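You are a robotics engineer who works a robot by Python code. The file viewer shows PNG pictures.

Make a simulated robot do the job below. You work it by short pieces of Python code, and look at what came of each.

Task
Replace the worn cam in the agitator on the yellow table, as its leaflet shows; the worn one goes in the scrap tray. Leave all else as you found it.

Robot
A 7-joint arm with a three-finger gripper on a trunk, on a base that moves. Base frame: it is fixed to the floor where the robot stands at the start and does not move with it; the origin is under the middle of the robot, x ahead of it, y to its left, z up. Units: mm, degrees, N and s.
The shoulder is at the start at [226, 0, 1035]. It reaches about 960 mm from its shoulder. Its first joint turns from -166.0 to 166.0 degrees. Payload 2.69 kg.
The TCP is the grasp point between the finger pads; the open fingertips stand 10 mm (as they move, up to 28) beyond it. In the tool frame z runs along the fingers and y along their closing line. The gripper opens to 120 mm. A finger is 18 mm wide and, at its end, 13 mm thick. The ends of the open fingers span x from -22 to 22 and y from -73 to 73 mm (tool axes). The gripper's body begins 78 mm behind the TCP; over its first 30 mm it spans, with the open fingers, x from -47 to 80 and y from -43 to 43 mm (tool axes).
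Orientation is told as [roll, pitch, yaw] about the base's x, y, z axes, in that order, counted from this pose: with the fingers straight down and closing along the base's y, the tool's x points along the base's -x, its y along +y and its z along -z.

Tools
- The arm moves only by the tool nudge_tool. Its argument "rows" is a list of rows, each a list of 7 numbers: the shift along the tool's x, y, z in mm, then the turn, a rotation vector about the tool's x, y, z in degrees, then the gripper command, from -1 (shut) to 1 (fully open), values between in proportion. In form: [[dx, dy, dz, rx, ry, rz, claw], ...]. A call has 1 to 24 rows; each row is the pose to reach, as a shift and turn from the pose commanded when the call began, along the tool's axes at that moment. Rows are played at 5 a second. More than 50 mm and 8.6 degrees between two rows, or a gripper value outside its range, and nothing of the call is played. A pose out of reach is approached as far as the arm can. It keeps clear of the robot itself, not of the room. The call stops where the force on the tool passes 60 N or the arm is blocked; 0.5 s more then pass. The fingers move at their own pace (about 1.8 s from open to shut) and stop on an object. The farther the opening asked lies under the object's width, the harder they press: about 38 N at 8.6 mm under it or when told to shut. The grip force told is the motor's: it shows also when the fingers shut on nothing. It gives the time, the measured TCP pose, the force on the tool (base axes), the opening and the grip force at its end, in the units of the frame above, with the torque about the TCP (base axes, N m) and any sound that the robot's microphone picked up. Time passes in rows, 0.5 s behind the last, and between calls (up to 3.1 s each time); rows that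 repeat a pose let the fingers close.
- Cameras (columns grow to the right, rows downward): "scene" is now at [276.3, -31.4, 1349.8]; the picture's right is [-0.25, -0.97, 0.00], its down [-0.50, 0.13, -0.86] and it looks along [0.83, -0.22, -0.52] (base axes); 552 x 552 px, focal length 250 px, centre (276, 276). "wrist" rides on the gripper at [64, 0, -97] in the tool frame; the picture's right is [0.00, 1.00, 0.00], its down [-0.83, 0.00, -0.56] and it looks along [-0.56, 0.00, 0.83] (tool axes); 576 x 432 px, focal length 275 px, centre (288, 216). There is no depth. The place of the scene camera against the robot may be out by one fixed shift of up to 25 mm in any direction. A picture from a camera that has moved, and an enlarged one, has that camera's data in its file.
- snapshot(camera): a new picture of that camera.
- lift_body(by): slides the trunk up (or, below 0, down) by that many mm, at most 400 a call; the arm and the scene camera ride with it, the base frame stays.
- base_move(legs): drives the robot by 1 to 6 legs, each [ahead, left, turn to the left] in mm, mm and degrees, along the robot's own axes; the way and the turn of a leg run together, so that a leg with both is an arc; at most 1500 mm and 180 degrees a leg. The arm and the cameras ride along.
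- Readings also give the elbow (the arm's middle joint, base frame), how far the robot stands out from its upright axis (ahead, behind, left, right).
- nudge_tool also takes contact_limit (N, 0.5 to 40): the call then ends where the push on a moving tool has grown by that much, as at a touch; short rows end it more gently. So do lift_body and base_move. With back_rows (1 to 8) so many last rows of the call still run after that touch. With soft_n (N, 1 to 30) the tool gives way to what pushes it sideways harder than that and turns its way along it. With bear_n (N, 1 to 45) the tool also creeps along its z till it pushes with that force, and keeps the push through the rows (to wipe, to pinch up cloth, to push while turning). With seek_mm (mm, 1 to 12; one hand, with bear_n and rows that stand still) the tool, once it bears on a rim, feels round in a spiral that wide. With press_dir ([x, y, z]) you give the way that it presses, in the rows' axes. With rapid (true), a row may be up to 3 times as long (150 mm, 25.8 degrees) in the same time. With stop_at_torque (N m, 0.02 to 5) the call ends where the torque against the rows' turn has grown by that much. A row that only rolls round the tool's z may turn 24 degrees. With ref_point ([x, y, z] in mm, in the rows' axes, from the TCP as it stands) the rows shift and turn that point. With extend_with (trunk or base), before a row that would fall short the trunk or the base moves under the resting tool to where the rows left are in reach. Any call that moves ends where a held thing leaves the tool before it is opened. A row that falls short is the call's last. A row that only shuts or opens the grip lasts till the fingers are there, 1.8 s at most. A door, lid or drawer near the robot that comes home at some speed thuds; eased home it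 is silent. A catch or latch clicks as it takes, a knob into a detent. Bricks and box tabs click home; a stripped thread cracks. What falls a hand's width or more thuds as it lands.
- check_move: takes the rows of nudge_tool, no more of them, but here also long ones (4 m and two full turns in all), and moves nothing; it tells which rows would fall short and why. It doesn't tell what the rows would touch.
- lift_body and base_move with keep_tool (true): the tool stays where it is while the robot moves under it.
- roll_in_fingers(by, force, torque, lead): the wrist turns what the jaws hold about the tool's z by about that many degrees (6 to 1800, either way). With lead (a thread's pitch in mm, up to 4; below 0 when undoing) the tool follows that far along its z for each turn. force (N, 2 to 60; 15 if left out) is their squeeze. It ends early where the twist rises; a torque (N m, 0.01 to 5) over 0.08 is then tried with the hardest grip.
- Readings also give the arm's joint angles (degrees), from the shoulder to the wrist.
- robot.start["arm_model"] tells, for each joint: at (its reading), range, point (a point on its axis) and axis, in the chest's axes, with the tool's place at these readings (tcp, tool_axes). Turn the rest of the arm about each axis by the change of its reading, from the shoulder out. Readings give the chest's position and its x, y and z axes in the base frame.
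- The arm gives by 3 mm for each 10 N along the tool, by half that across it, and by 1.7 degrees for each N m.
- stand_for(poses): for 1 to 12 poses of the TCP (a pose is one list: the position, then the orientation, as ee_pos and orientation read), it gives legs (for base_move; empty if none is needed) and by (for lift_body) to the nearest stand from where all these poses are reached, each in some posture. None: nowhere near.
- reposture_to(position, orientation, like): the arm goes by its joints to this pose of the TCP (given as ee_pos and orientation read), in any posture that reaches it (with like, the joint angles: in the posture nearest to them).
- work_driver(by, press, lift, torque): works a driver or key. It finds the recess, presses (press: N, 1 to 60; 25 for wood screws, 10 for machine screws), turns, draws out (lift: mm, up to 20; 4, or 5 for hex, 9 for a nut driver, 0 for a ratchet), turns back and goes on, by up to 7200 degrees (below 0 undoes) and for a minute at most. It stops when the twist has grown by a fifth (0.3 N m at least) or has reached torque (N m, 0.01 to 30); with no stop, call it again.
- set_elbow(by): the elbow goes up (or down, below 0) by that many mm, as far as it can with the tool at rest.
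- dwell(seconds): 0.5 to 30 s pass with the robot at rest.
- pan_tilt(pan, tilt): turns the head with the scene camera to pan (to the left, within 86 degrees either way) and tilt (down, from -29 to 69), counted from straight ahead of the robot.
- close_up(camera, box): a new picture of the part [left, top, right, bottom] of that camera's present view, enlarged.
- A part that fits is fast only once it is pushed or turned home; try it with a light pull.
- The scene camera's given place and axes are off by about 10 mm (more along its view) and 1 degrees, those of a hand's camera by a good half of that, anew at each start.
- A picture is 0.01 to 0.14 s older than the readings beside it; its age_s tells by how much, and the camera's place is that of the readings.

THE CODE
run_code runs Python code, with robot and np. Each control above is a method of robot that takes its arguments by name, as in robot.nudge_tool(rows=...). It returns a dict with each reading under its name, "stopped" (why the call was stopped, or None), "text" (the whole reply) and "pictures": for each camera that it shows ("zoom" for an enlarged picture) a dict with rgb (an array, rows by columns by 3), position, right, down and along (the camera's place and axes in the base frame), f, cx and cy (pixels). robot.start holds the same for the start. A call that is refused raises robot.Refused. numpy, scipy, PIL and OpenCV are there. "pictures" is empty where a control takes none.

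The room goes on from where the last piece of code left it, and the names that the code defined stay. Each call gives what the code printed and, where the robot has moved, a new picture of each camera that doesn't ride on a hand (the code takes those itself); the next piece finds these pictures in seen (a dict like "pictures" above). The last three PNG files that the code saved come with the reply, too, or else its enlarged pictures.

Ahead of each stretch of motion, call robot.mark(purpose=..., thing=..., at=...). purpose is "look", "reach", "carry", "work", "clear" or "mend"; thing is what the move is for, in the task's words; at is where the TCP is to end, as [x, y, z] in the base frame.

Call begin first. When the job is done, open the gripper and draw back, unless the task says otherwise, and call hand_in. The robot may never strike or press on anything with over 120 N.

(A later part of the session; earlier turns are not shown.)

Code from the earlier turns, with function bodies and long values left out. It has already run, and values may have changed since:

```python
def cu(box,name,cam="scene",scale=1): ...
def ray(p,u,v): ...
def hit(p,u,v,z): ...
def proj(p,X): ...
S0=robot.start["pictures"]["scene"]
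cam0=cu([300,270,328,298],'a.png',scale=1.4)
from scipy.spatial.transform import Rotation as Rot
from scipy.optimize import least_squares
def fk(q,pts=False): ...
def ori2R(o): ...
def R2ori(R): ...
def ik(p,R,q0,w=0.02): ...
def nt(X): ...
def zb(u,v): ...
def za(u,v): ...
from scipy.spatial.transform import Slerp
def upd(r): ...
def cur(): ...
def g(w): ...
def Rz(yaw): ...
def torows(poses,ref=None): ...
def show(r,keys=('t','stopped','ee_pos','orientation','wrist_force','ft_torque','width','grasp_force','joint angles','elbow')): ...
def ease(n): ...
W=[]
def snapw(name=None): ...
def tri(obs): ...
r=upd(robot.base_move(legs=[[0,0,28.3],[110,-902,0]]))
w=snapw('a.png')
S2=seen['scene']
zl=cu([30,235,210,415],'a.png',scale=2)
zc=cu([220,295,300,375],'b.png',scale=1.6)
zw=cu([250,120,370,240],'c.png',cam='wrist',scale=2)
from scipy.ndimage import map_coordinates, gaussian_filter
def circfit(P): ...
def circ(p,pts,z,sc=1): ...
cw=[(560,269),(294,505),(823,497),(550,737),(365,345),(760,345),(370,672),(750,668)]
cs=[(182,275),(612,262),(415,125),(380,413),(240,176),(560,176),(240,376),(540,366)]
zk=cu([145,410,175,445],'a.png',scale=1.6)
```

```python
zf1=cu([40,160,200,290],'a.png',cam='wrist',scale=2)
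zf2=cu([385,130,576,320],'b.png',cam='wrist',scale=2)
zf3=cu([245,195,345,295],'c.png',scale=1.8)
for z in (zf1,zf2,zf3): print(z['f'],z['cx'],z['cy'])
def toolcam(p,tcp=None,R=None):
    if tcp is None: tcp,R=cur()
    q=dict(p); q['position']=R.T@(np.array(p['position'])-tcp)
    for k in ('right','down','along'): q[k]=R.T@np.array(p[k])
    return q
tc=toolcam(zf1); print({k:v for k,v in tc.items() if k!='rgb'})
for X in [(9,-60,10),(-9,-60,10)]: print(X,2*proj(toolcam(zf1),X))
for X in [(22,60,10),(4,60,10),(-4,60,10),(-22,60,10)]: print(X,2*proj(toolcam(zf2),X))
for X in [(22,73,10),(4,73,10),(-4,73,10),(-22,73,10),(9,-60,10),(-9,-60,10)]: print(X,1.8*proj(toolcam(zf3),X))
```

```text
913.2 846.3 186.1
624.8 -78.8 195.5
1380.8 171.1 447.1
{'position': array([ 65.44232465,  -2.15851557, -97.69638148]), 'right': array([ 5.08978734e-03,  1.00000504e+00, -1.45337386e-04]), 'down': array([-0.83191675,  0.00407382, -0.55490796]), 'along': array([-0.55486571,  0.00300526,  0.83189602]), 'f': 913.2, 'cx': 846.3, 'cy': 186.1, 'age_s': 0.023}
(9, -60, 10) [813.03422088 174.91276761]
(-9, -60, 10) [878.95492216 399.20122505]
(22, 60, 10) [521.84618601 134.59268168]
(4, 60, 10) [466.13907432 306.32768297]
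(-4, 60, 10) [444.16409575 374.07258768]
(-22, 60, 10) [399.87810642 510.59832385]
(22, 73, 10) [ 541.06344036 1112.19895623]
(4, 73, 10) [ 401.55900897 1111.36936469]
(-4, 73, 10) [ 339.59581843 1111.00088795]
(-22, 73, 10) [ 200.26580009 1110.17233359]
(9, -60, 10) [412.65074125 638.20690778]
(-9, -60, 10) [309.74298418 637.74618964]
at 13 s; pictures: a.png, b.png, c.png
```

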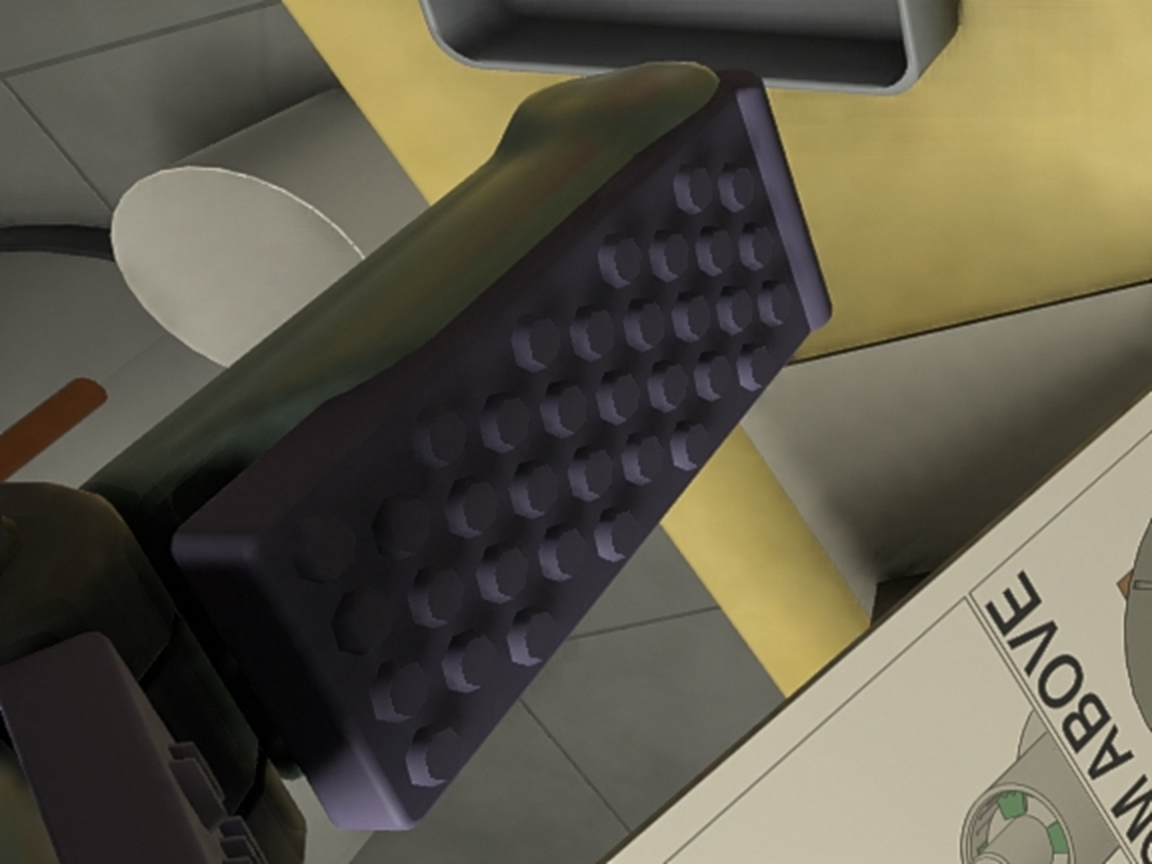

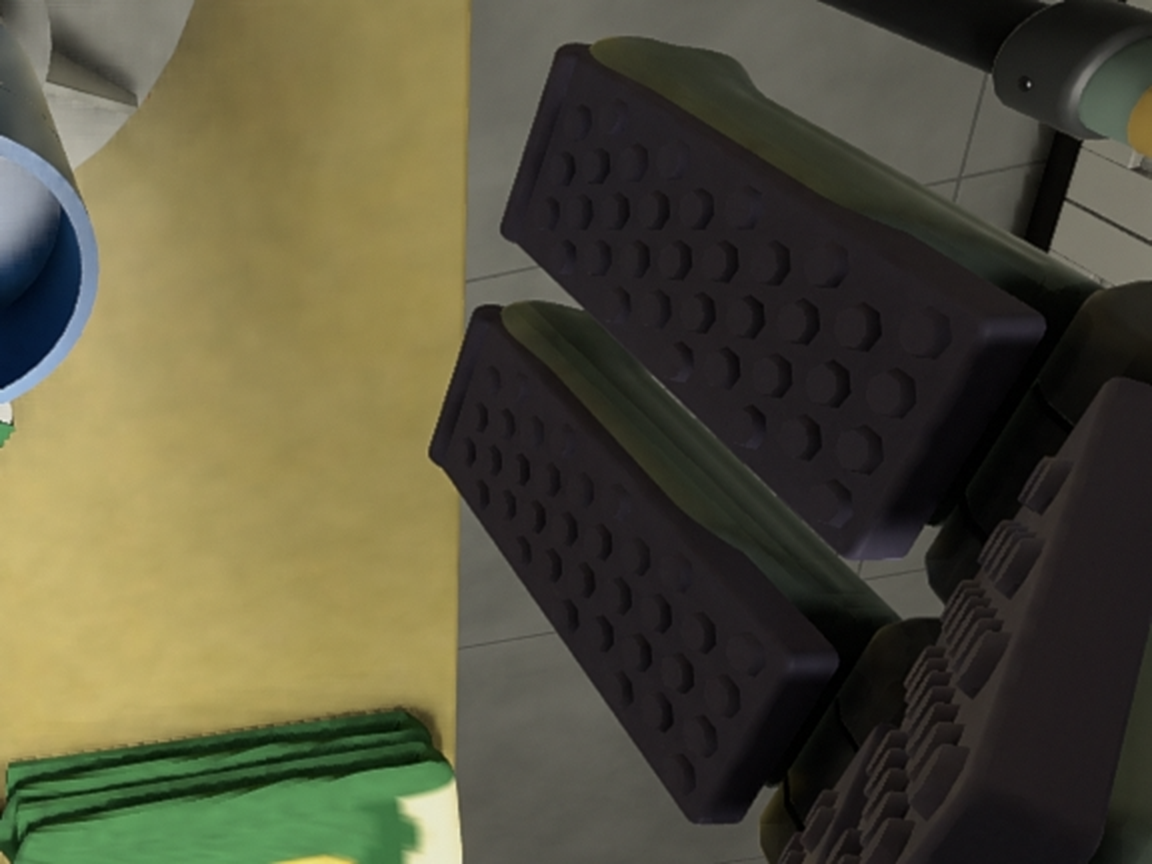

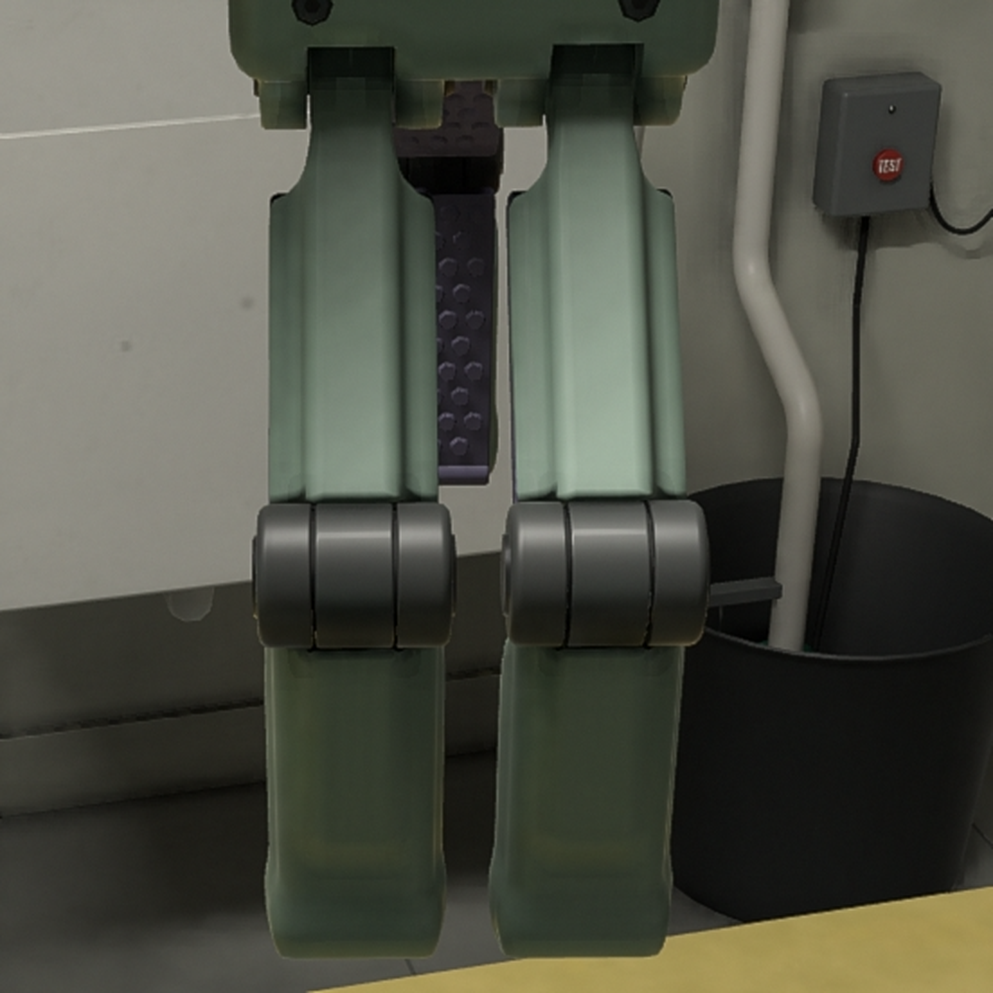

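```python
r=robot.snapshot(camera='wrist'); print(r['text']); print([k for k in r])
for p in W+[zw,zf1,r['pictures']['wrist']]:
    print(p['position'],p['right'],p['along'])
print(toolcam(W[0],W[0]['tcp'],W[0]['R'])['position'],toolcam(W[1],W[1]['tcp'],W[1]['R'])['position'])
s=robot.start; 
def corr(p,e):
    # e: shift (3) and rotvec deg (3) in the camera's own axes
    M=np.c_[p['right'],p['down'],p['along']]; U,_,Vt=np.linalg.svd(M); M=U@Vt
    q=dict(p); q['position']=np.array(p['position'])+M@e[:3]
    M2=M@Rot.from_rotvec(e[3:6],degrees=True).as_matrix()
    q['right'],q['down'],q['along']=M2.T
    return q
NOMW=dict(position=np.array([64.,0,-97]),right=np.array([0,1.,0]),down=np.array([-0.8317,0,-0.5552]),along=np.array([-0.5552,0,0.8317]))
def nomw(p): 
    q=dict(p); q.update(NOMW); return q
def fres(e,k):
    wt,wb,zb_,yb,pit=k
    a=corr(nomw(zf1),e); b=corr(nomw(zf2),e); Y=60.15
    L=[(a,(wt,-Y,10),(761,76)),(a,(-wt,-Y,10),(833,319)),(b,(pit+wt,Y,10),(559,46)),(b,(pit-wt,Y,10),(499,233)),(b,(-pit+wt,Y,10),(474,308)),(b,(-pit-wt,Y,10),(428,456)),
       (a,(wb,-yb,zb_),(258,543)),(a,(-wb,-yb,zb_),(414,828)),(b,(pit+wb,yb,zb_),(986,321)),(b,(pit-wb,yb,zb_),(906,557)),(b,(-pit+wb,yb,zb_),(791,660)),(b,(-pit-wb,yb,zb_),(741,822))]
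    return np.concatenate([(2*proj(p,X)-np.array(uv))/4 for p,X,uv in L])
f=lambda x: np.r_[fres(x[:6],x[6:]),x[:3]/6,x[3:6]/0.6]
s=least_squares(f,np.r_[np.zeros(6),8.5,9,-28,61,13]); print(s.x.round(2)); print((s.fun[:24]*4).round(0))
print(np.sqrt(np.diag(np.linalg.inv(s.jac.T@s.jac))).round(2))
print(corr(nomw(zf1),s.x)['position'])
```

```text
taken
['stopped', 'text', 'taken', 'pictures']
[ 574.8 -184.5 1257.3] [-0.967   0.2547 -0.0024] [ 0.1435  0.5369 -0.8314]
[1124.1 -637.4 1256.8] [-0.9716 -0.2367 -0.0016] [-0.1301  0.5394 -0.8319]
[1124.1 -637.4 1256.8] [-0.9716 -0.2367 -0.0016] [-0.1301  0.5394 -0.8319]
[1124.1 -637.4 1256.8] [-0.9716 -0.2367 -0.0016] [-0.1301  0.5394 -0.8319]
[1124.1 -637.4 1256.8] [-0.9716 -0.2367 -0.0016] [-0.1301  0.5394 -0.8319]
[ 64.12311993   0.61497152 -98.1132881 ] [ 65.44232465  -2.15851557 -97.69638148]
[ -3.74   8.88   5.39   1.8    0.68   0.13   8.85   7.79 -37.53  61.17
  12.79]
[  7.  -3.   4.  -1.   1.   3.   4.   2.   6.   0.   6.   1.   3.   9.
 -11.  -1.  16.   2. -29. -13.  19.   2. -20.  -3.]
[0.63 0.71 0.28 0.33 0.27 0.07 0.14 0.12 0.4  0.38 0.14]
[ 53.6199772   -3.74176403 -97.44718318]
at 13 s; pictures: none, as the robot has not moved
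```

```python
def line(p1,R1,w1,n=None,start=None,w0=None,vmax=35,rmax=7):
    p0,Ra=start if start is not None else cur()
    p1=np.array(p1,float)
    ang=np.degrees(Rot.from_matrix(Ra.T@R1).magnitude())
    if n is None: n=int(max(2,np.ceil(1.25*np.linalg.norm(p1-p0)/vmax),np.ceil(1.25*ang/rmax)))
    sl=Slerp([0,1],Rot.from_matrix([Ra,R1]))
    return [(p0+(p1-p0)*s,sl(min(s,1)).as_matrix(),g(w1)) for s in ease(n)]
def tcp_from_cam(p):
    M=np.c_[p['right'],p['down'],p['along']]; Mn=np.c_[NOMW['right'],NOMW['down'],NOMW['along']]
    U,_,Vt=np.linalg.svd(M@Mn.T); R=U@Vt
    return np.array(p['position'])-R@NOMW['position'],R
print(tcp_from_cam(W[1])[0],R2ori(tcp_from_cam(W[1])[1]), tcp_from_cam(W[0])[0])
robot.mark(purpose="reach",thing="blue cup",at=[1083,-543,1125])
r=upd(robot.nudge_tool(rows=torows(line([1083,-543,1125],Rz(50),120),ref=tcp_from_cam(W[1])))); show(r)
w=snapw('a.png'); print(tcp_from_cam(w)[0],R2ori(tcp_from_cam(w)[1]))
zw2=cu([210,130,370,290],'b.png',cam='wrist',scale=2)
```

```text
[1109.10765689 -575.21886098 1159.77559277] [-8.89681379e-02  2.19615610e-02  1.03690641e+02] [ 591.3424129  -122.61313638 1160.33936527]
t: 15.3
ee_pos: [1080.5, -542.7, 1124.5]
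orientation: [-0.1, 0.1, 49.6]
wrist_force: [0.5, -0.1, 0.3]
ft_torque: [-0.02, 0.01, -0.01]
width: 120.3
grasp_force: 0.0
joint angles: [-46.4, 112.0, 53.6, 105.7, 55.6, 115.3, 84.3]
elbow: [838.8, -332.8, 1188.9]
joints allow a turn about the tool's z of: [80.0, -260.0]
trunk travel left (down, up): [-611.0, 2.0]
robot x, y, heading: [525.8, -748.6, 28.7]
stands out: [633.0, 306.0, 306.0, 306.0]
chest position: [640.8, -688.4, 1033.2]
chest axes: [[0.8786, 0.4776, -0.0001], [-0.4776, 0.8786, -0.0001], [0.0, 0.0001, 1.0]]
head pan, tilt: [-14.6, 31.0]
[1080.68440445 -543.65493606 1125.42073075] [-1.25627712e-01 -1.83459356e-02  5.00431977e+01]
at 15 s; pictures: scene, a.png, b.png
```

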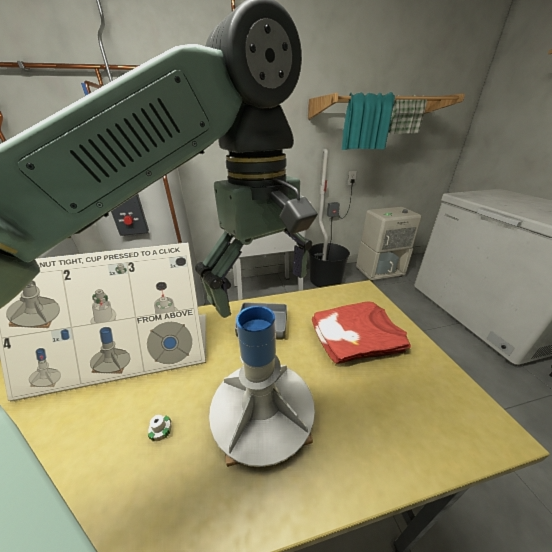

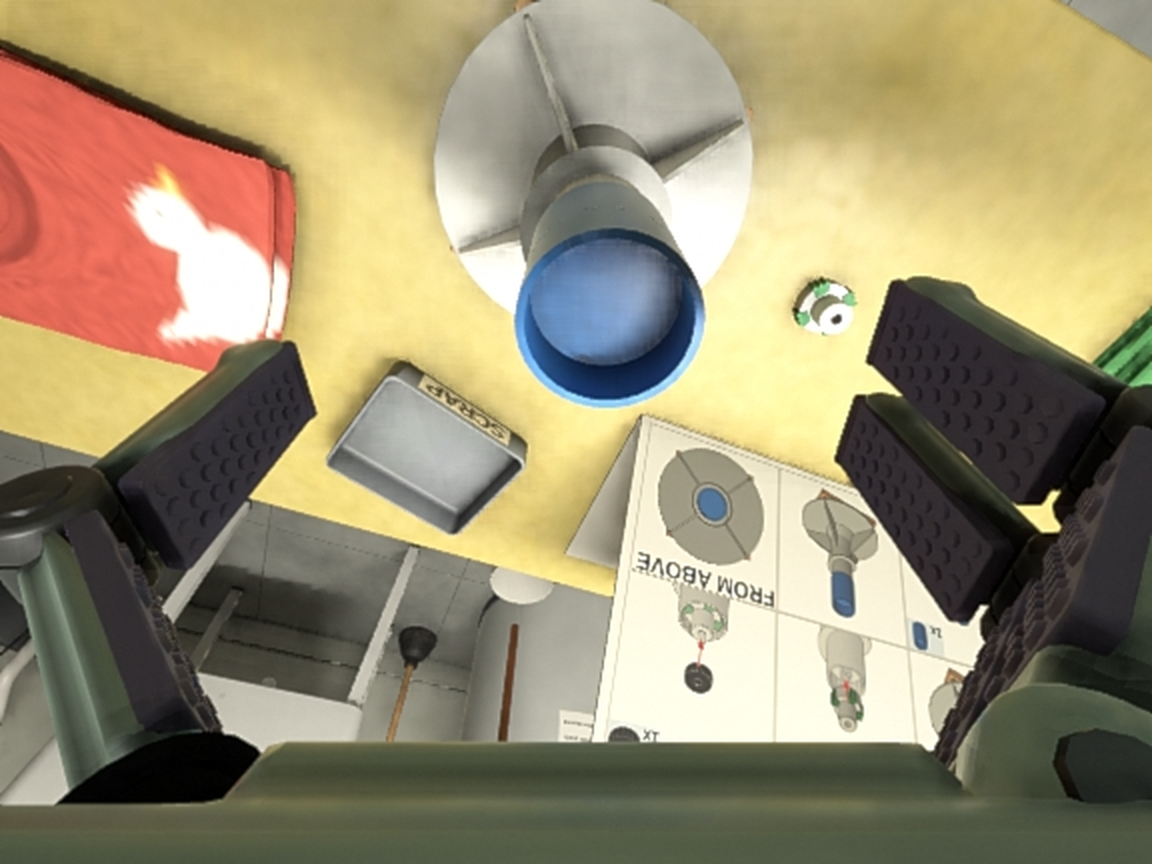

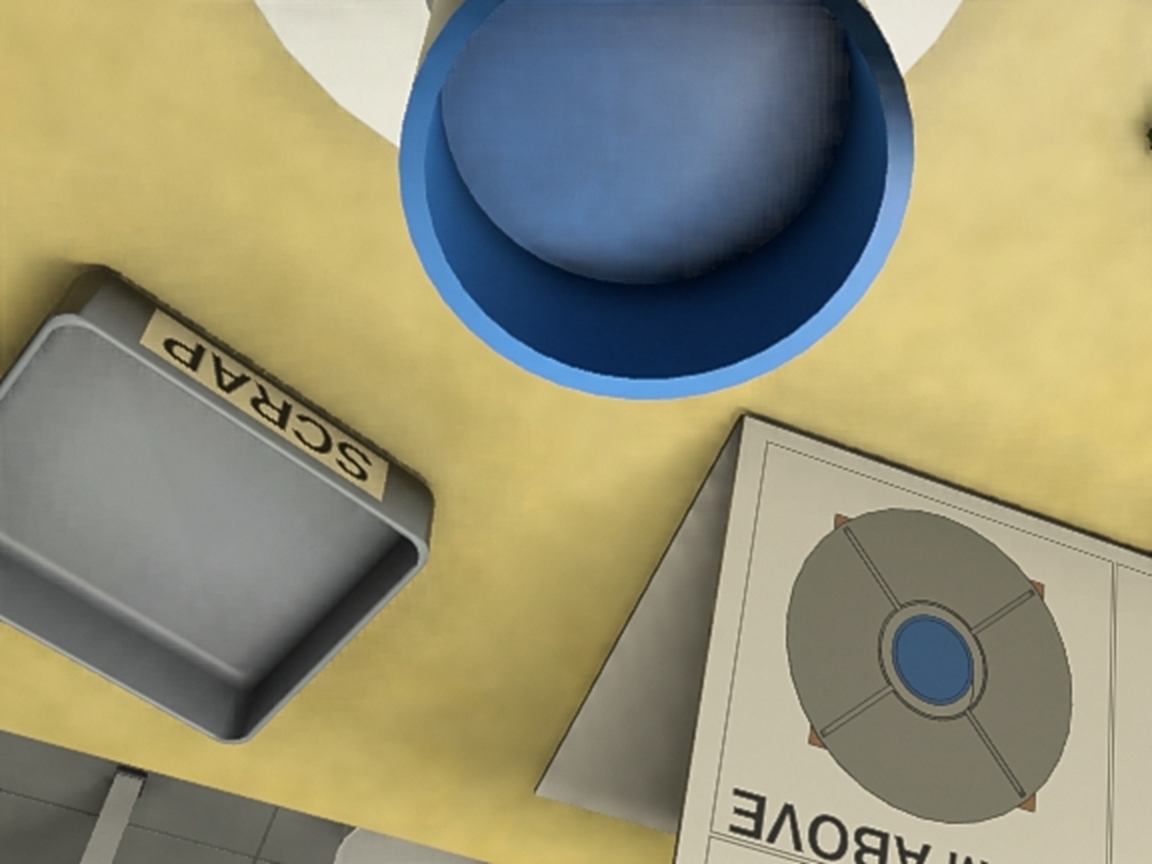

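```python
zw3=cu([245,100,365,215],'a.png',cam='wrist',scale=2)
zw4=cu([390,132,440,177],'b.png',cam='wrist',scale=2)
S3=seen['scene']
zs3=cu([190,235,320,365],'c.png',scale=1.8)
from PIL import ImageDraw
def edges(p,C,rad,ang=None,search=4,sig=1.0,minmag=2.0,sign=0):
    """edge points near the projection of a horizontal circle"""
    img=gaussian_filter(p['rgb'].astype(float),(sig,sig,0))
    ang=np.radians(np.arange(0,360,5) if ang is None else np.array(ang)); out=[]
    for a in ang:
        e=np.array([np.cos(a),np.sin(a),0]); t_=np.array([-e[1],e[0],0])
        u=proj(p,C+rad*e); tt=proj(p,C+rad*e+0.05*t_)-u; tt/=np.linalg.norm(tt); n=np.array([tt[1],-tt[0]])
        if (proj(p,C+(rad+.1)*e)-u)@n<0: n=-n
        s=np.arange(-search,search+.01,.25); P=u[None]+s[:,None]*n
        if P.min()<1 or P[:,0].max()>img.shape[1]-2 or P[:,1].max()>img.shape[0]-2: continue
        v=np.stack([map_coordinates(img[...,c],[P[:,1]-.5,P[:,0]-.5],order=1) for c in range(3)],1)
        gr=np.gradient(v,.25,axis=0)
        m=np.linalg.norm(gr,axis=1) if sign==0 else sign*gr.sum(1)/1.7
        m=gaussian_filter(m,2); i=m.argmax()
        if 0<i<len(s)-1 and m[i]>minmag: out.append(P[i])
    return np.array(out)
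def rcirc(p,pts,z):
    P=np.array([hit(p,u,v,z) for u,v in pts]); keep=np.ones(len(P),bool)
    for _ in range(6):
        cx,cy,r,sd=circfit(P[keep]); d=np.abs(np.hypot(P[:,0]-cx,P[:,1]-cy)-r); keep=d<max(2.5*np.median(d)*1.48,0.03)
    return np.array([cx,cy,z]),r,np.array(pts)[keep],sd
def refine(p,pts,z,sc=2,**k):
    C,r,_,_=rcirc(p,np.array(pts)/sc,z)
    for _ in range(2):
        E=edges(p,C,r,**k); C,r,E,sd=rcirc(p,E,z)
    return C,r,E,sd
C,rr,E1,sd=refine(zw,cw,1080); print(C,rr,len(E1),sd)
C,rr,Es,sd=refine(zc,cs,1080,sc=1.6); print(C,rr,len(Es),sd)
c2=[(400,160),(914,150),(645,400),(470,325),(830,335),(460,5),(850,5)]
C,rr,_,_=rcirc(zw2,np.array(c2)/2,1080)
C,rr,E2,sd=refine(zw3,[proj(zw3,C+rr*np.array([np.cos(a),np.sin(a),0])) for a in np.arange(8)*.785],1080,sc=1); print(C,rr,len(E2),sd)
```

```text
[1087.51194327 -546.27736923 1080.        ] 26.8787266582427 59 0.029516211387387213
[1082.19517711 -538.0036583  1080.        ] 31.83297352801402 71 0.2670550181728922
[1071.17989087 -540.73482155 1080.        ] 26.23385065505953 71 0.03399110453334794
at 15 s; pictures: a.png, b.png, c.png
```

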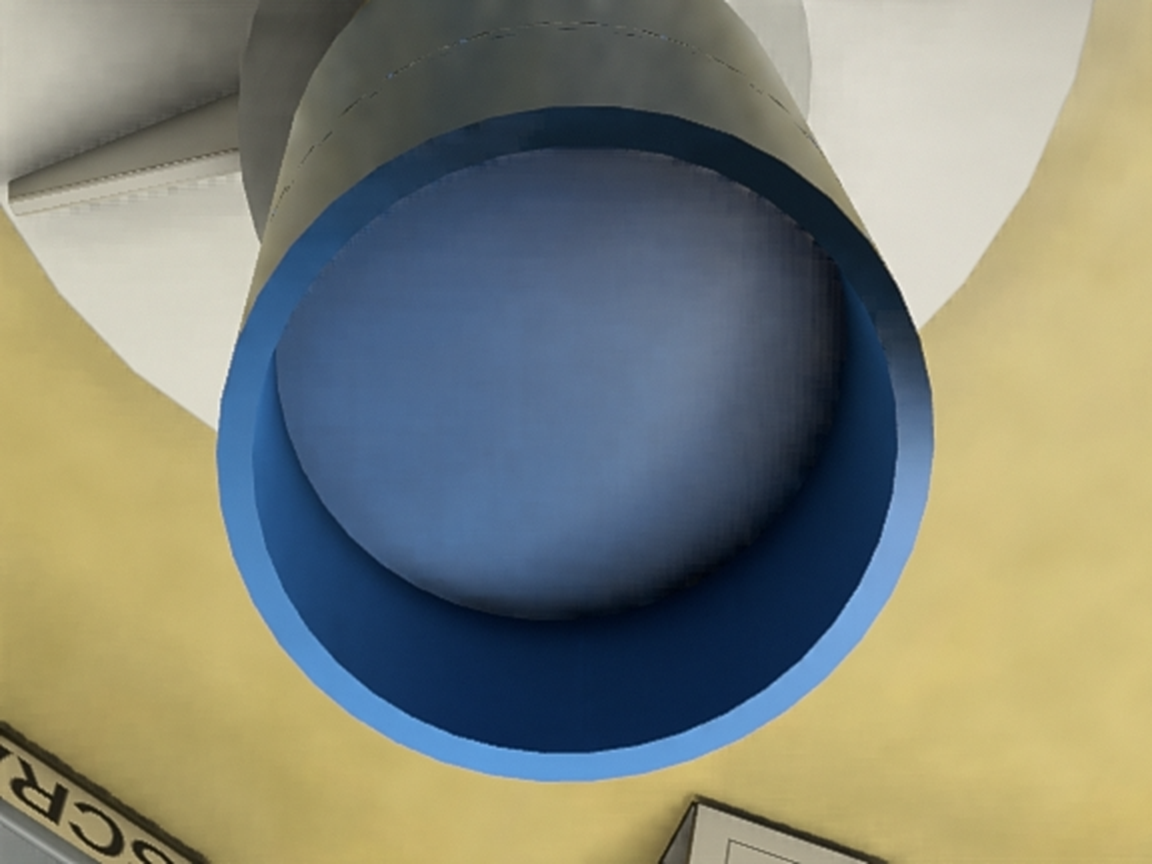

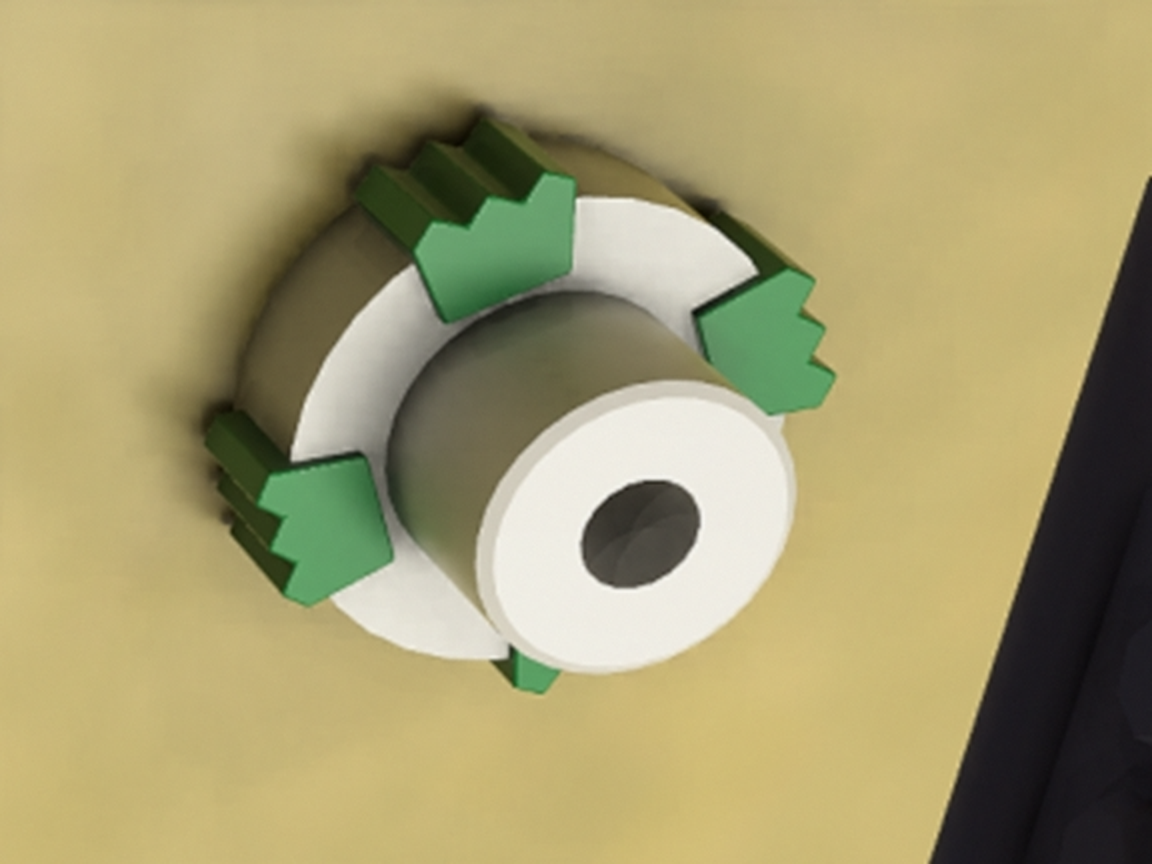

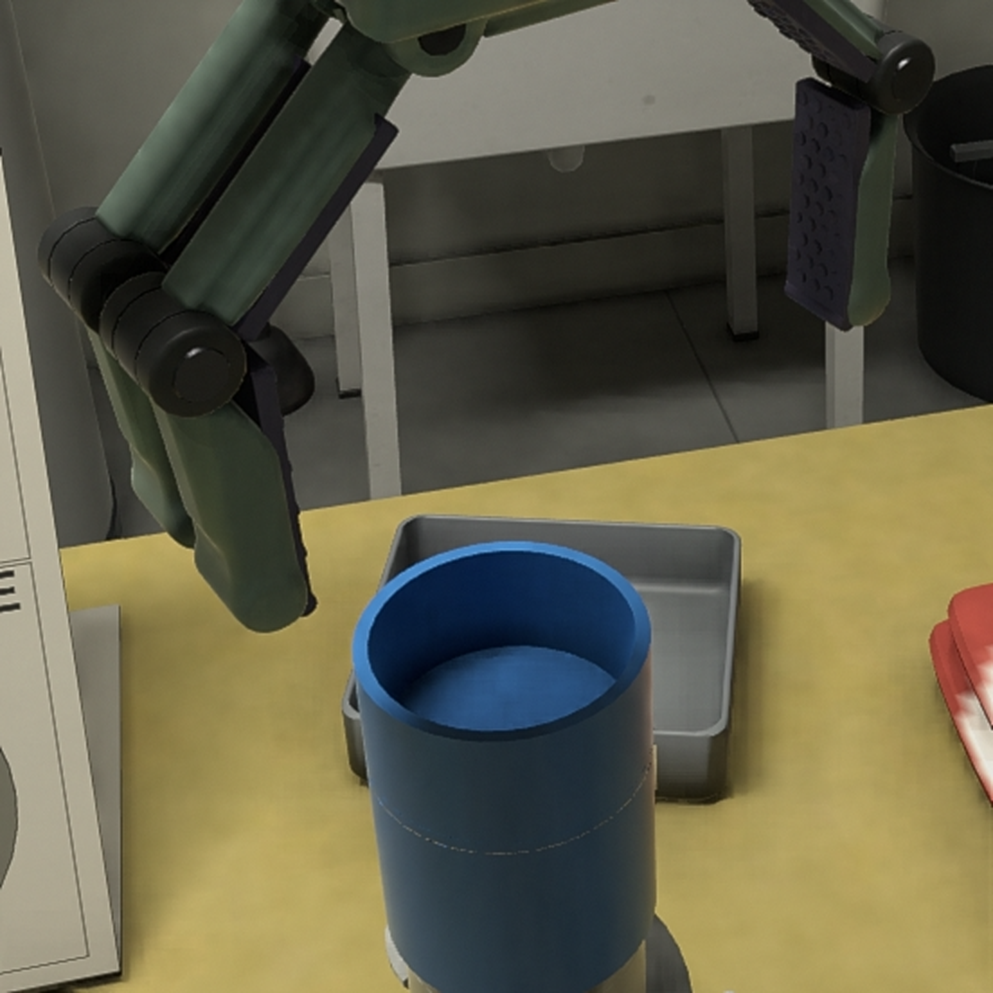

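```python
def full(p,u,v,base):  # zoom pixel -> base picture pixel
    return (base['cx']+(u-p['cx'])/p['f']*base['f'],base['cy']+(v-p['cy'])/p['f']*base['f'])
def z0(u,v): return (170+u/3.943,180+v/3.943)
W0,W1,W2=W[0],W[1],W[2]
VIEWS={'W0':('w',W0),'W1':('w',W1),'W2':('w',W2),'S0':('s',S0),'S2':('s',S2),'S3':('s',S3)}
def F(p,u,v,sc,b): return full(p,u/sc,v/sc,b)
PTS={
 'lcorner':[('W1',(230,198)),('W2',F(zw2,746,415,2,W2)),('S2',F(zl,1078,783,2,S2)),('S0',z0(515,331))],
 'lblue':[('W1',(224.5,248.5)),('W2',F(zw2,932,660,2,W2)),('S2',F(zl,860,662,2,S2)),('S0',z0(443,295))],
 'lnut':[('W1',(167,309)),('W2',(349,339)),('S2',F(zl,807,314,2,S2)),('S0',z0(396,164))],
 'lnut1':[('W1',(117,316.5)),('S2',F(zl,926,165,2,S2)),('S0',z0(416,103))],
 'camtop':[('W1',F(zw,620,777,2,W1)),('W2',F(zw4,641,534,2,W2)),('S2',F(zk,357,277,1.6,S2)),('S0',F(cam0,388,255,1.4,S0))],
 'green':[('W0',(206.5,130)),('W1',(389,326)),('S0',(259.5,349))],
 'tcorner':[('S0',(444,249)),('S2',(549,456))],
 'lcup4':[('W0',(41.8,224.8)),('W1',(260.5,342.5)),('S2',F(zl,70,735,2,S2)),('S0',z0(207,367))],
 'lback':[('W2',F(zw2,535,794,2,W2)),('S3',F(zs3,120,606,1.8,S3))],
}
CIR={'cup':[('W1',[full(zw,u,v,W1) for u,v in E1[::3]]),('W2',[full(zw3,u,v,W2) for u,v in E2[::3]]),('S2',[full(zc,u,v,S2) for u,v in Es[::4]])]}
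# gripper points seen by the scene camera: (scene view, wrist view giving the pose, tool point, pixel)
GP=[('S3','W2',(8.5,-60.15,10),F(zs3,843,329,1.8,S3)),('S3','W2',(-8.5,-60.15,10),F(zs3,785,293,1.8,S3)),('S3','W2',(21.5,60.15,10),F(zs3,316,610,1.8,S3)),
    ('S2','W1',(8.5,-60.15,10),F(zf3,489,484,1.8,S2)),('S2','W1',(13,68,10),F(zf3,582,957,1.8,S2)),('S2','W1',(-13,68,10),F(zf3,355,957,1.8,S2))]
def solveBA(usef=True,usegp=True,verbose=True):
    vk=list(VIEWS); pk=list(PTS); ck=list(CIR)
    X0=[tri([(VIEWS[v][1],*uv) for v,uv in PTS[k]])[0] for k in pk]
    x0=np.r_[np.zeros(12),np.zeros(6*len(vk)),np.ravel(X0),np.ravel([CI0[k] for k in ck]),10,8.5]
    def unpack(x):
        ew,es=x[:6],x[6:12]; i=12; cams={}
        for v in vk:
            ty,p=VIEWS[v]; cams[v]=corr(corr(p,x[i:i+6]),ew if ty=='w' else es); i+=6
        P={k:x[i+3*j:i+3*j+3] for j,k in enumerate(pk)}; i+=3*len(pk)
        Cc={k:x[i+4*j:i+4*j+4] for j,k in enumerate(ck)}
        return ew,es,cams,P,Cc
    def f(x,rep=False):
        ew,es,cams,P,Cc=unpack(x); res=[ew[:3]/6,ew[3:]/.6,es[:3]/18,es[3:]/1.]
        n=x[12:12+6*len(vk)].reshape(-1,6)
        for j,v in enumerate(vk):
            s=2.5 if v in('W0','S0') else 1
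            res+= [n[j,:3]/(.4*s),n[j,3:]/(.07*s)]
        for k in pk:
            for v,uv in PTS[k]:
                d=proj(cams[v],P[k])-uv; res.append(d/(1 if k in('green','tcorner','lcup4') else .35))
                if rep: print(k,v,d.round(2))
        for k in ck:
            c=Cc[k]
            for v,pts in CIR[k]:
                H=np.array([hit(cams[v],u,w_,c[2]) for u,w_ in pts]); d=np.hypot(H[:,0]-c[0],H[:,1]-c[1])-c[3]
                d=d*cams[v]['f']/np.linalg.norm(c[:3]-cams[v]['position']); res.append(d/.35)
                if rep: print(k,v,d.mean().round(2),d.std().round(2))
        zt_,wt=x[-2:]; res.append([(zt_-10)/1,(wt-8.5)/.5])
        if usef:
            a=corr(nomw(zf1),ew); b=corr(nomw(zf2),ew); Y=60.15; pit=13
            for p,X,uv in [(a,(wt,-Y,zt_),(761,76)),(a,(-wt,-Y,zt_),(833,319)),(b,(pit+wt,Y,zt_),(559,46)),(b,(pit-wt,Y,zt_),(499,233)),(b,(-pit+wt,Y,zt_),(474,308)),(b,(-pit-wt,Y,zt_),(428,456))]:
                d=(2*proj(p,X)-uv)/2/p['f']*275; res.append(d/1.0)
                if rep: print('finger',d.round(2))
        if usegp:
            for sv,wv,X,uv in GP:
                t_,R_=tcp_from_cam(VIEWS[wv][1]); d=proj(cams[sv],t_+R_@np.array([X[0],X[1],zt_]))-uv; res.append(d/1.0)
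                if rep: print('gp',d.round(2))
        return np.concatenate(res)
    s=least_squares(f,x0,loss='soft_l1',f_scale=2)
    if verbose: f(s.x,True)
    ew,es,cams,P,Cc=unpack(s.x); sd=np.sqrt(np.diag(np.linalg.inv(s.jac.T@s.jac)))
    print('cost',round(s.cost,1),'ew',ew.round(2),sd[:6].round(2),'es',es.round(2),'tip',s.x[-2:].round(2),'campos',corr(NOMW,ew)['position'].round(1))
    print({k:v.round(1).tolist() for k,v in {**P,**Cc}.items()})
    return ew,es,cams,P,Cc
CI0={'cup':[1080,-535,1065,30]}
solveBA(False,False,False)
EW,ES,CAMS,PP,CC=solveBA()
```

```text
cost 12.7 ew [ 0.38  9.37  1.98 -0.02 -0.35  0.24] [0.81 3.72 5.3  0.18 0.17 0.18] es [-7.23 12.31 34.19 -0.69 -0.69  0.65] tip [10.   8.5] campos [  55.1    0.4 -100.6]
{'lcorner': [1169.5, -350.1, 808.2], 'lblue': [1161.6, -270.3, 865.2], 'lnut': [1223.0, -237.7, 986.7], 'lnut1': [1271.1, -271.0, 1031.8], 'camtop': [1001.0, -342.4, 841.3], 'green': [733.2, -89.4, 837.7], 'tcorner': [1133.3, -1049.5, 798.9], 'lcup4': [1047.0, -26.7, 888.7], 'lback': [1340.1, -260.4, 806.3], 'cup': [1081.9, -527.0, 1063.7, 29.9]}
lcorner W1 [ 0.4  -0.45]
lcorner W2 [-0.05  0.24]
lcorner S2 [-0.18 -0.23]
lcorner S0 [-0.2  0. ]
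lblue W1 [-0.26  0.85]
lblue W2 [-0.07 -0.23]
lblue S2 [0.19 0.18]
lblue S0 [0.28 0.26]
lnut W1 [-0.01  0.21]
lnut W2 [-0.06 -0.13]
lnut S2 [0.1  0.09]
lnut S0 [-0.08 -0.07]
lnut1 W1 [ 0.04 -0.03]
lnut1 S2 [0.05 0.04]
lnut1 S0 [-0.15 -0.22]
camtop W1 [-0.12 -0.09]
camtop W2 [0.15 0.04]
camtop S2 [ 0.04 -0.03]
camtop S0 [0.12 0.09]
green W0 [-0.15 -0.12]
green W1 [0.07 0.11]
green S0 [-0.23  0.19]
tcorner S0 [0.89 0.27]
tcorner S2 [-0.17 -0.17]
lcup4 W0 [-0.02 -0.37]
lcup4 W1 [-0.17 -0.52]
lcup4 S2 [-0.57 -0.46]
lcup4 S0 [-0.23 -0.15]
lback W2 [-0.05 -0.12]
lback S3 [-0.14 -0.14]
cup W1 -0.01 0.04
cup W2 0.0 0.06
cup S2 0.01 0.03
finger [-0.31 -0.08]
finger [ 0.07 -0.62]
finger [-0.14 -0.22]
finger [-0.02 -0.32]
finger [0.12 0.03]
finger [-0.03 -0.32]
gp [-0.16  0.35]
gp [0.24 0.34]
gp [0.29 0.18]
gp [-0.26 -0.25]
gp [-0.25 -1.7 ]
gp [ 0.18 -1.56]
cost 20.5 ew [-0.97  5.38  4.79  0.05 -0.22  0.1 ] [0.41 0.67 0.9  0.17 0.15 0.12] es [-4.54 15.4  35.9  -0.8  -0.81  0.53] tip [9.9  8.87] campos [ 56.9  -1.  -96. ]
{'lcorner': [1169.3, -351.6, 802.8], 'lblue': [1161.1, -271.7, 859.9], 'lnut': [1222.6, -238.9, 981.6], 'lnut1': [1270.8, -272.1, 1026.7], 'camtop': [1000.6, -344.3, 836.0], 'green': [732.4, -91.9, 832.9], 'tcorner': [1135.7, -1053.7, 793.0], 'lcup4': [1045.6, -28.2, 883.6], 'lback': [1340.9, -260.4, 799.5], 'cup': [1082.4, -528.9, 1059.0, 29.9]}
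at 15 s; pictures: none, as the robot has not moved
```

```python
def wc(p): return corr(p,EW)
def sc_(p): return corr(p,ES)
def spline(way,n,start=None):
    """smooth path through waypoints (p,R,width), n rows"""
    from scipy.interpolate import PchipInterpolator
    p0,Ra=start if start is not None else cur()
    P=np.array([p0]+[w[0] for w in way],float); Rs=[Ra]+[w[1] for w in way]
    seg=[max(np.linalg.norm(P[i+1]-P[i]),5*np.degrees(Rot.from_matrix(Rs[i].T@Rs[i+1]).magnitude()),1e-3) for i in range(len(way))]
    s=np.r_[0,np.cumsum(seg)]; s/=s[-1]
    f=PchipInterpolator(s,P); sl=Slerp(s,Rot.from_matrix(Rs)); out=[]
    for u in ease(n):
        u=min(u,1); k=min(np.searchsorted(s,u-1e-9)-1,len(way)-1); out.append((f(u),sl(u).as_matrix(),g(way[max(k,0)][2])))
    return out
CMD={'p':np.array([1083,-543,1125.]),'R':Rz(50)}
AXIS=np.array([1082.3,-528.7])
robot.mark(purpose="reach",thing="blue cup",at=[*AXIS,1045])
ps=spline([([*AXIS,1095],Rz(50),95),([*AXIS,1045],Rz(50),85)],7)
r=upd(robot.nudge_tool(rows=torows(ps))); show(r)
w=snapw('a.png'); print(tcp_from_cam(w)[0],R2ori(tcp_from_cam(w)[1]))
q=wc(w); C,rr,E,sd=refine(q,[proj(q,np.r_[AXIS,1059]+30*np.array([np.cos(a),np.sin(a),0])) for a in np.arange(8)*.785],1059,sc=1); print(C,rr,len(E),sd)
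zs=cu([200,270,320,390],'b.png',scale=1.6)
```

```text
t: 17.1
ee_pos: [1082.8, -527.0, 1043.5]
orientation: [0.0, 0.1, 50.2]
wrist_force: [0.3, -0.1, -0.2]
ft_torque: [0.02, 0.01, 0.0]
width: 84.4
grasp_force: 0.1
joint angles: [-51.3, 107.5, 61.2, 114.9, 60.8, 106.9, 85.8]
elbow: [816.0, -312.7, 1159.2]
joints allow a turn about the tool's z of: [90.0, -260.0]
trunk travel left (down, up): [-611.0, 2.0]
robot x, y, heading: [525.8, -748.6, 28.7]
stands out: [643.0, 306.0, 311.0, 306.0]
chest position: [640.6, -689.7, 1033.8]
chest axes: [[0.8786, 0.4776, 0.0], [-0.4776, 0.8786, 0.0], [0.0, 0.0, 1.0]]
head pan, tilt: [-14.6, 31.0]
[1083.67723631 -528.7091994  1044.68126998] [2.00390569e-03 1.67717625e-02 5.03967270e+01]
[1081.55097329 -528.72879241 1059.        ] 29.712881189344824 68 0.10928382040700695
at 17 s; pictures: scene, a.png, b.png
```

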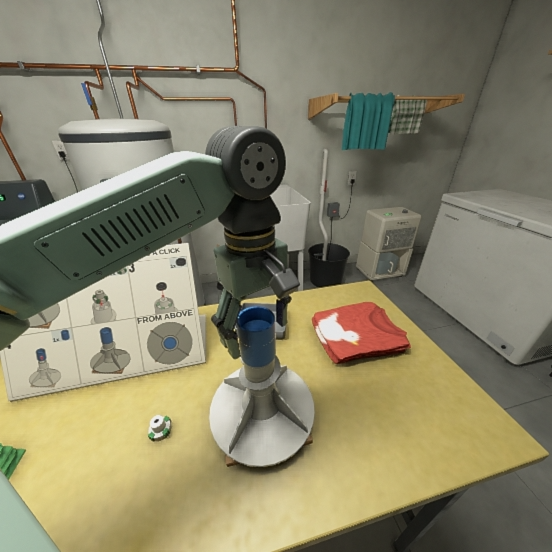

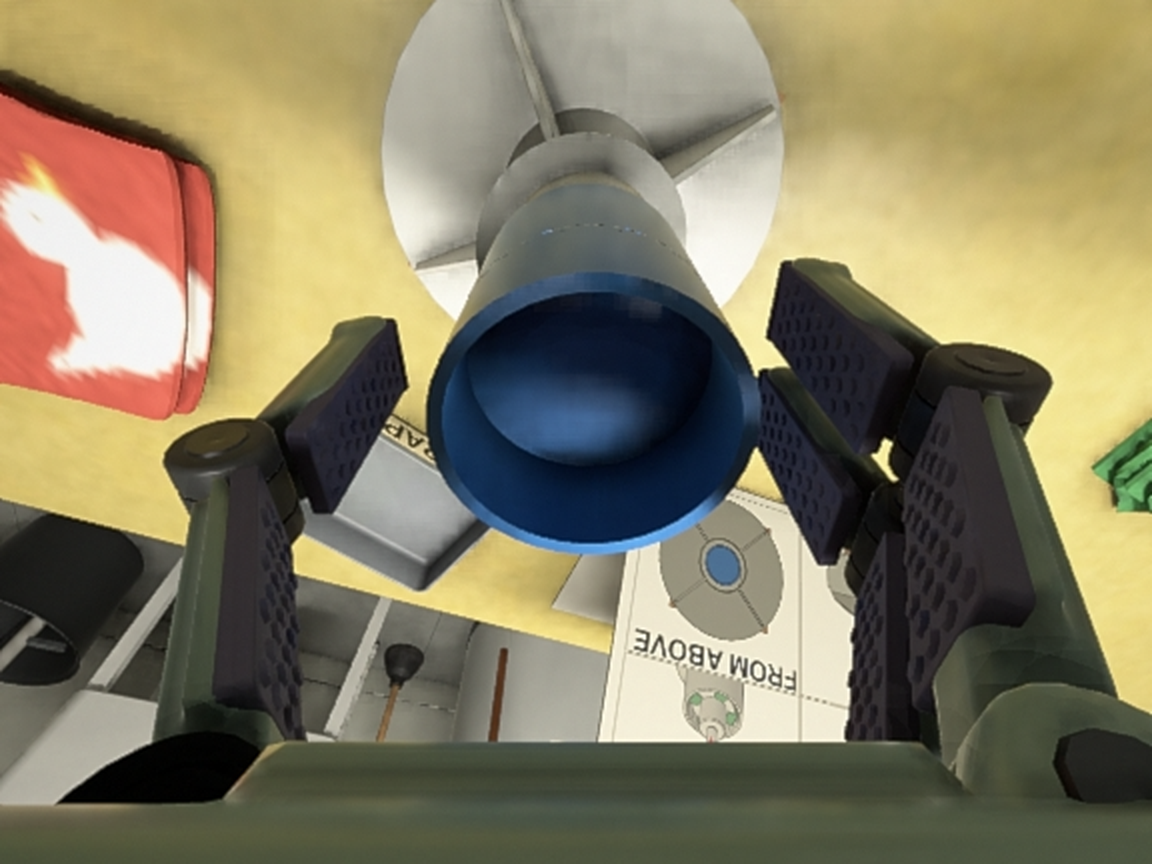

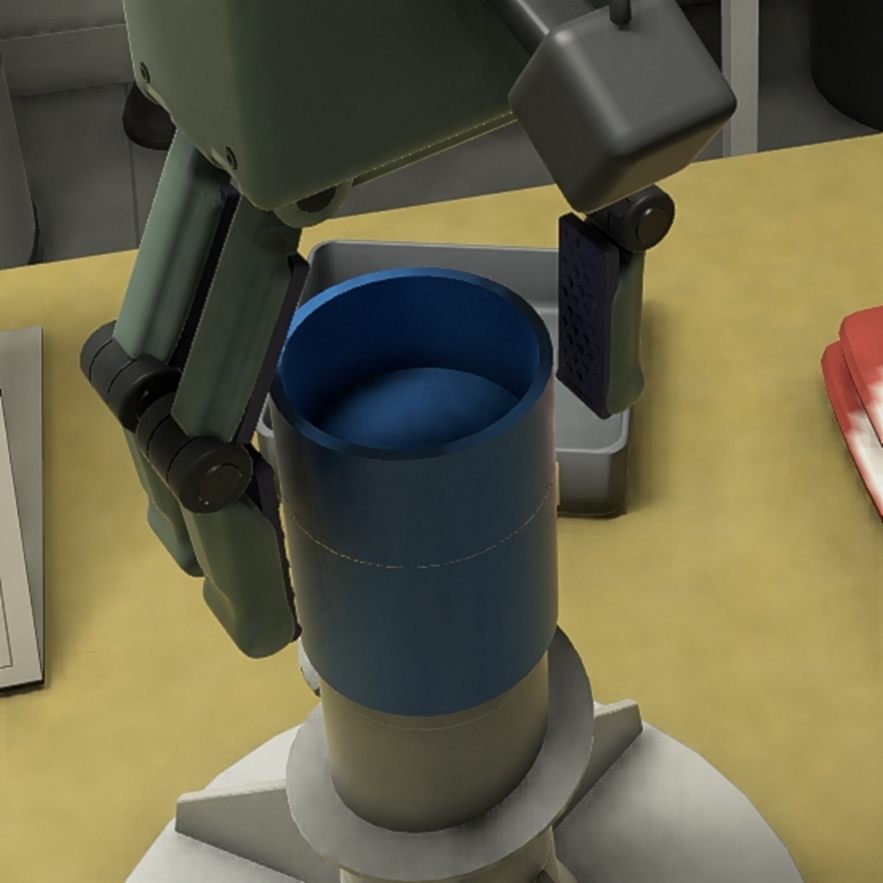

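```python
CMD={'p':np.array([1083.5,-528.4,1044.0]),'R':Rz(50.3)}
def go(poses,**k):
    r=upd(robot.nudge_tool(rows=torows(poses,ref=(CMD['p'],CMD['R'])),**k))
    if r['stopped'] is None and not any(x in k for x in ('bear_n','soft_n')):
        CMD['p'],CMD['R']=np.array(poses[-1][0],float),poses[-1][1]
    else: CMD['p'],CMD['R']=cur()
    t=r['text'].split('\n')
    print('\n'.join(l for l in t if not l.startswith(('trunk','robot x','stands','chest','head'))))
    return r
def cm(): return (CMD['p'].copy(),CMD['R'].copy())
robot.mark(purpose="reach",thing="blue cup",at=[1081.8,-528.3,1044])
P=[1081.8,-528.3,1044]
r=go([(P,Rz(50.3),g(70)),(P,Rz(50.3),-1),(P,Rz(50.3),-1),(P,Rz(50.3),-1)])
w=snapw('a.png'); print(tcp_from_cam(w)[0],R2ori(tcp_from_cam(w)[1]))
```

```text
t: 18.4
ee_pos: [1082.0, -527.7, 1043.3]
orientation: [0.1, 0.0, 50.2]
wrist_force: [0.4, 0.7, 0.3]
mean force: [0.28, 0.1, 0.07]
ft_torque: [0.01, -0.01, 0.0]
width: 59.4
grasp_force: 36.3
joint angles: [-51.5, 107.5, 61.0, 115.0, 60.7, 107.0, 85.8]
elbow: [818.5, -314.6, 1157.3]
joints allow a turn about the tool's z of: [90.0, -260.0]
[1082.02271238 -528.02229175 1044.9517225 ] [2.19488827e-02 4.32513867e-02 5.03966349e+01]
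at 18 s; pictures: scene, a.png
```

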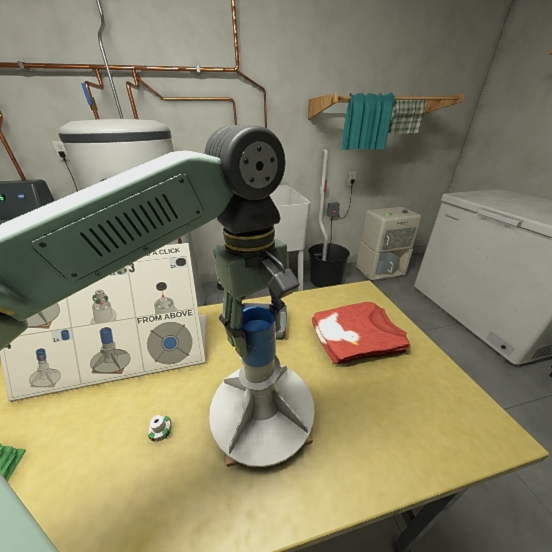

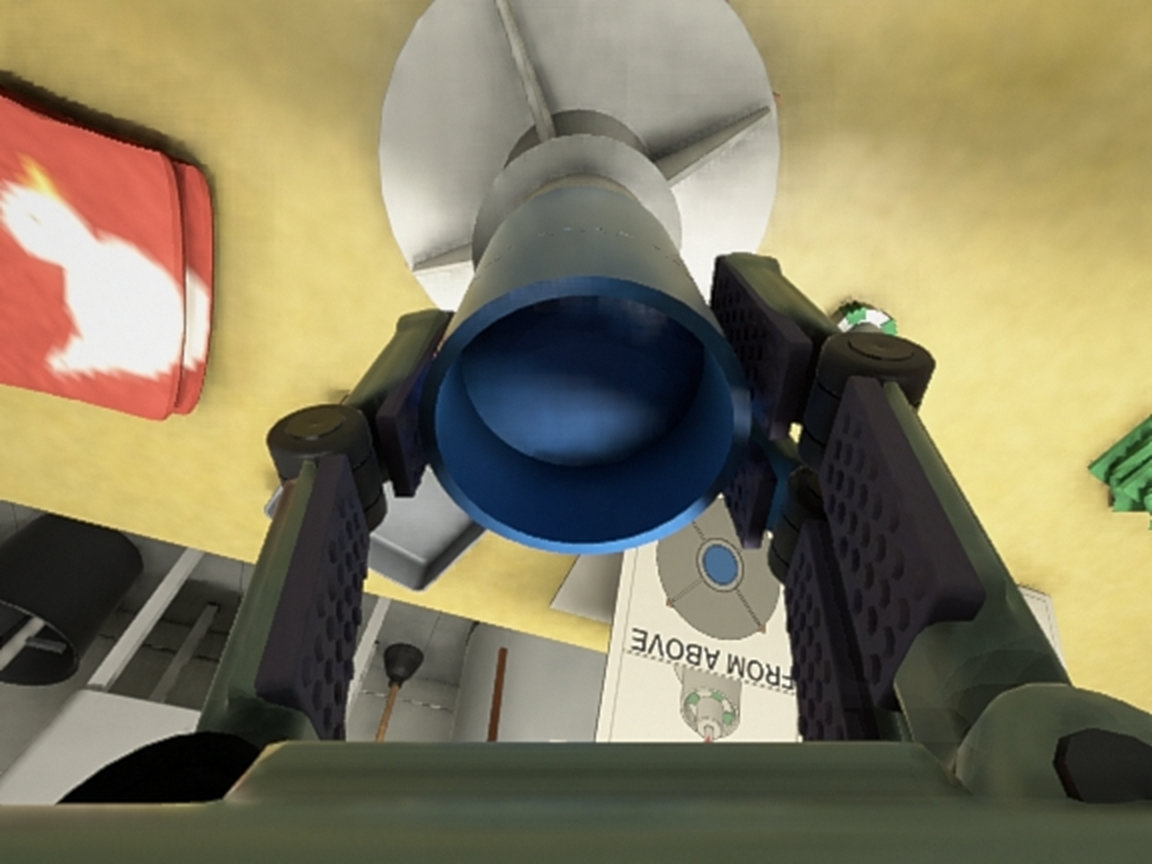

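```python
CUPGRIP=dict(w=w,p=CMD['p'].copy())
AXIS=np.array([1081.8,-528.3]); Y0=50.3
robot.mark(purpose="work",thing="blue cup",at=[*AXIS,1064])
r=go([([*AXIS,1044+d],Rz(Y0),-1) for d in (2,4,6,8,10,12,14,17,20)])
zs=cu([200,290,340,480],'b.png',scale=1.6)
w=snapw('a.png')
```

```text
t: 20.6
ee_pos: [1082.1, -528.3, 1065.8]
orientation: [0.1, 0.0, 50.1]
wrist_force: [0.4, -0.8, 0.2]
ft_torque: [-0.01, -0.03, 0.0]
width: 59.1
grasp_force: 34.8
joint angles: [-51.0, 109.1, 59.3, 112.7, 59.0, 108.7, 86.2]
elbow: [817.9, -317.7, 1169.1]
joints allow a turn about the tool's z of: [90.0, -260.0]
heard: pop
at 21 s; pictures: scene, b.png, a.png
```

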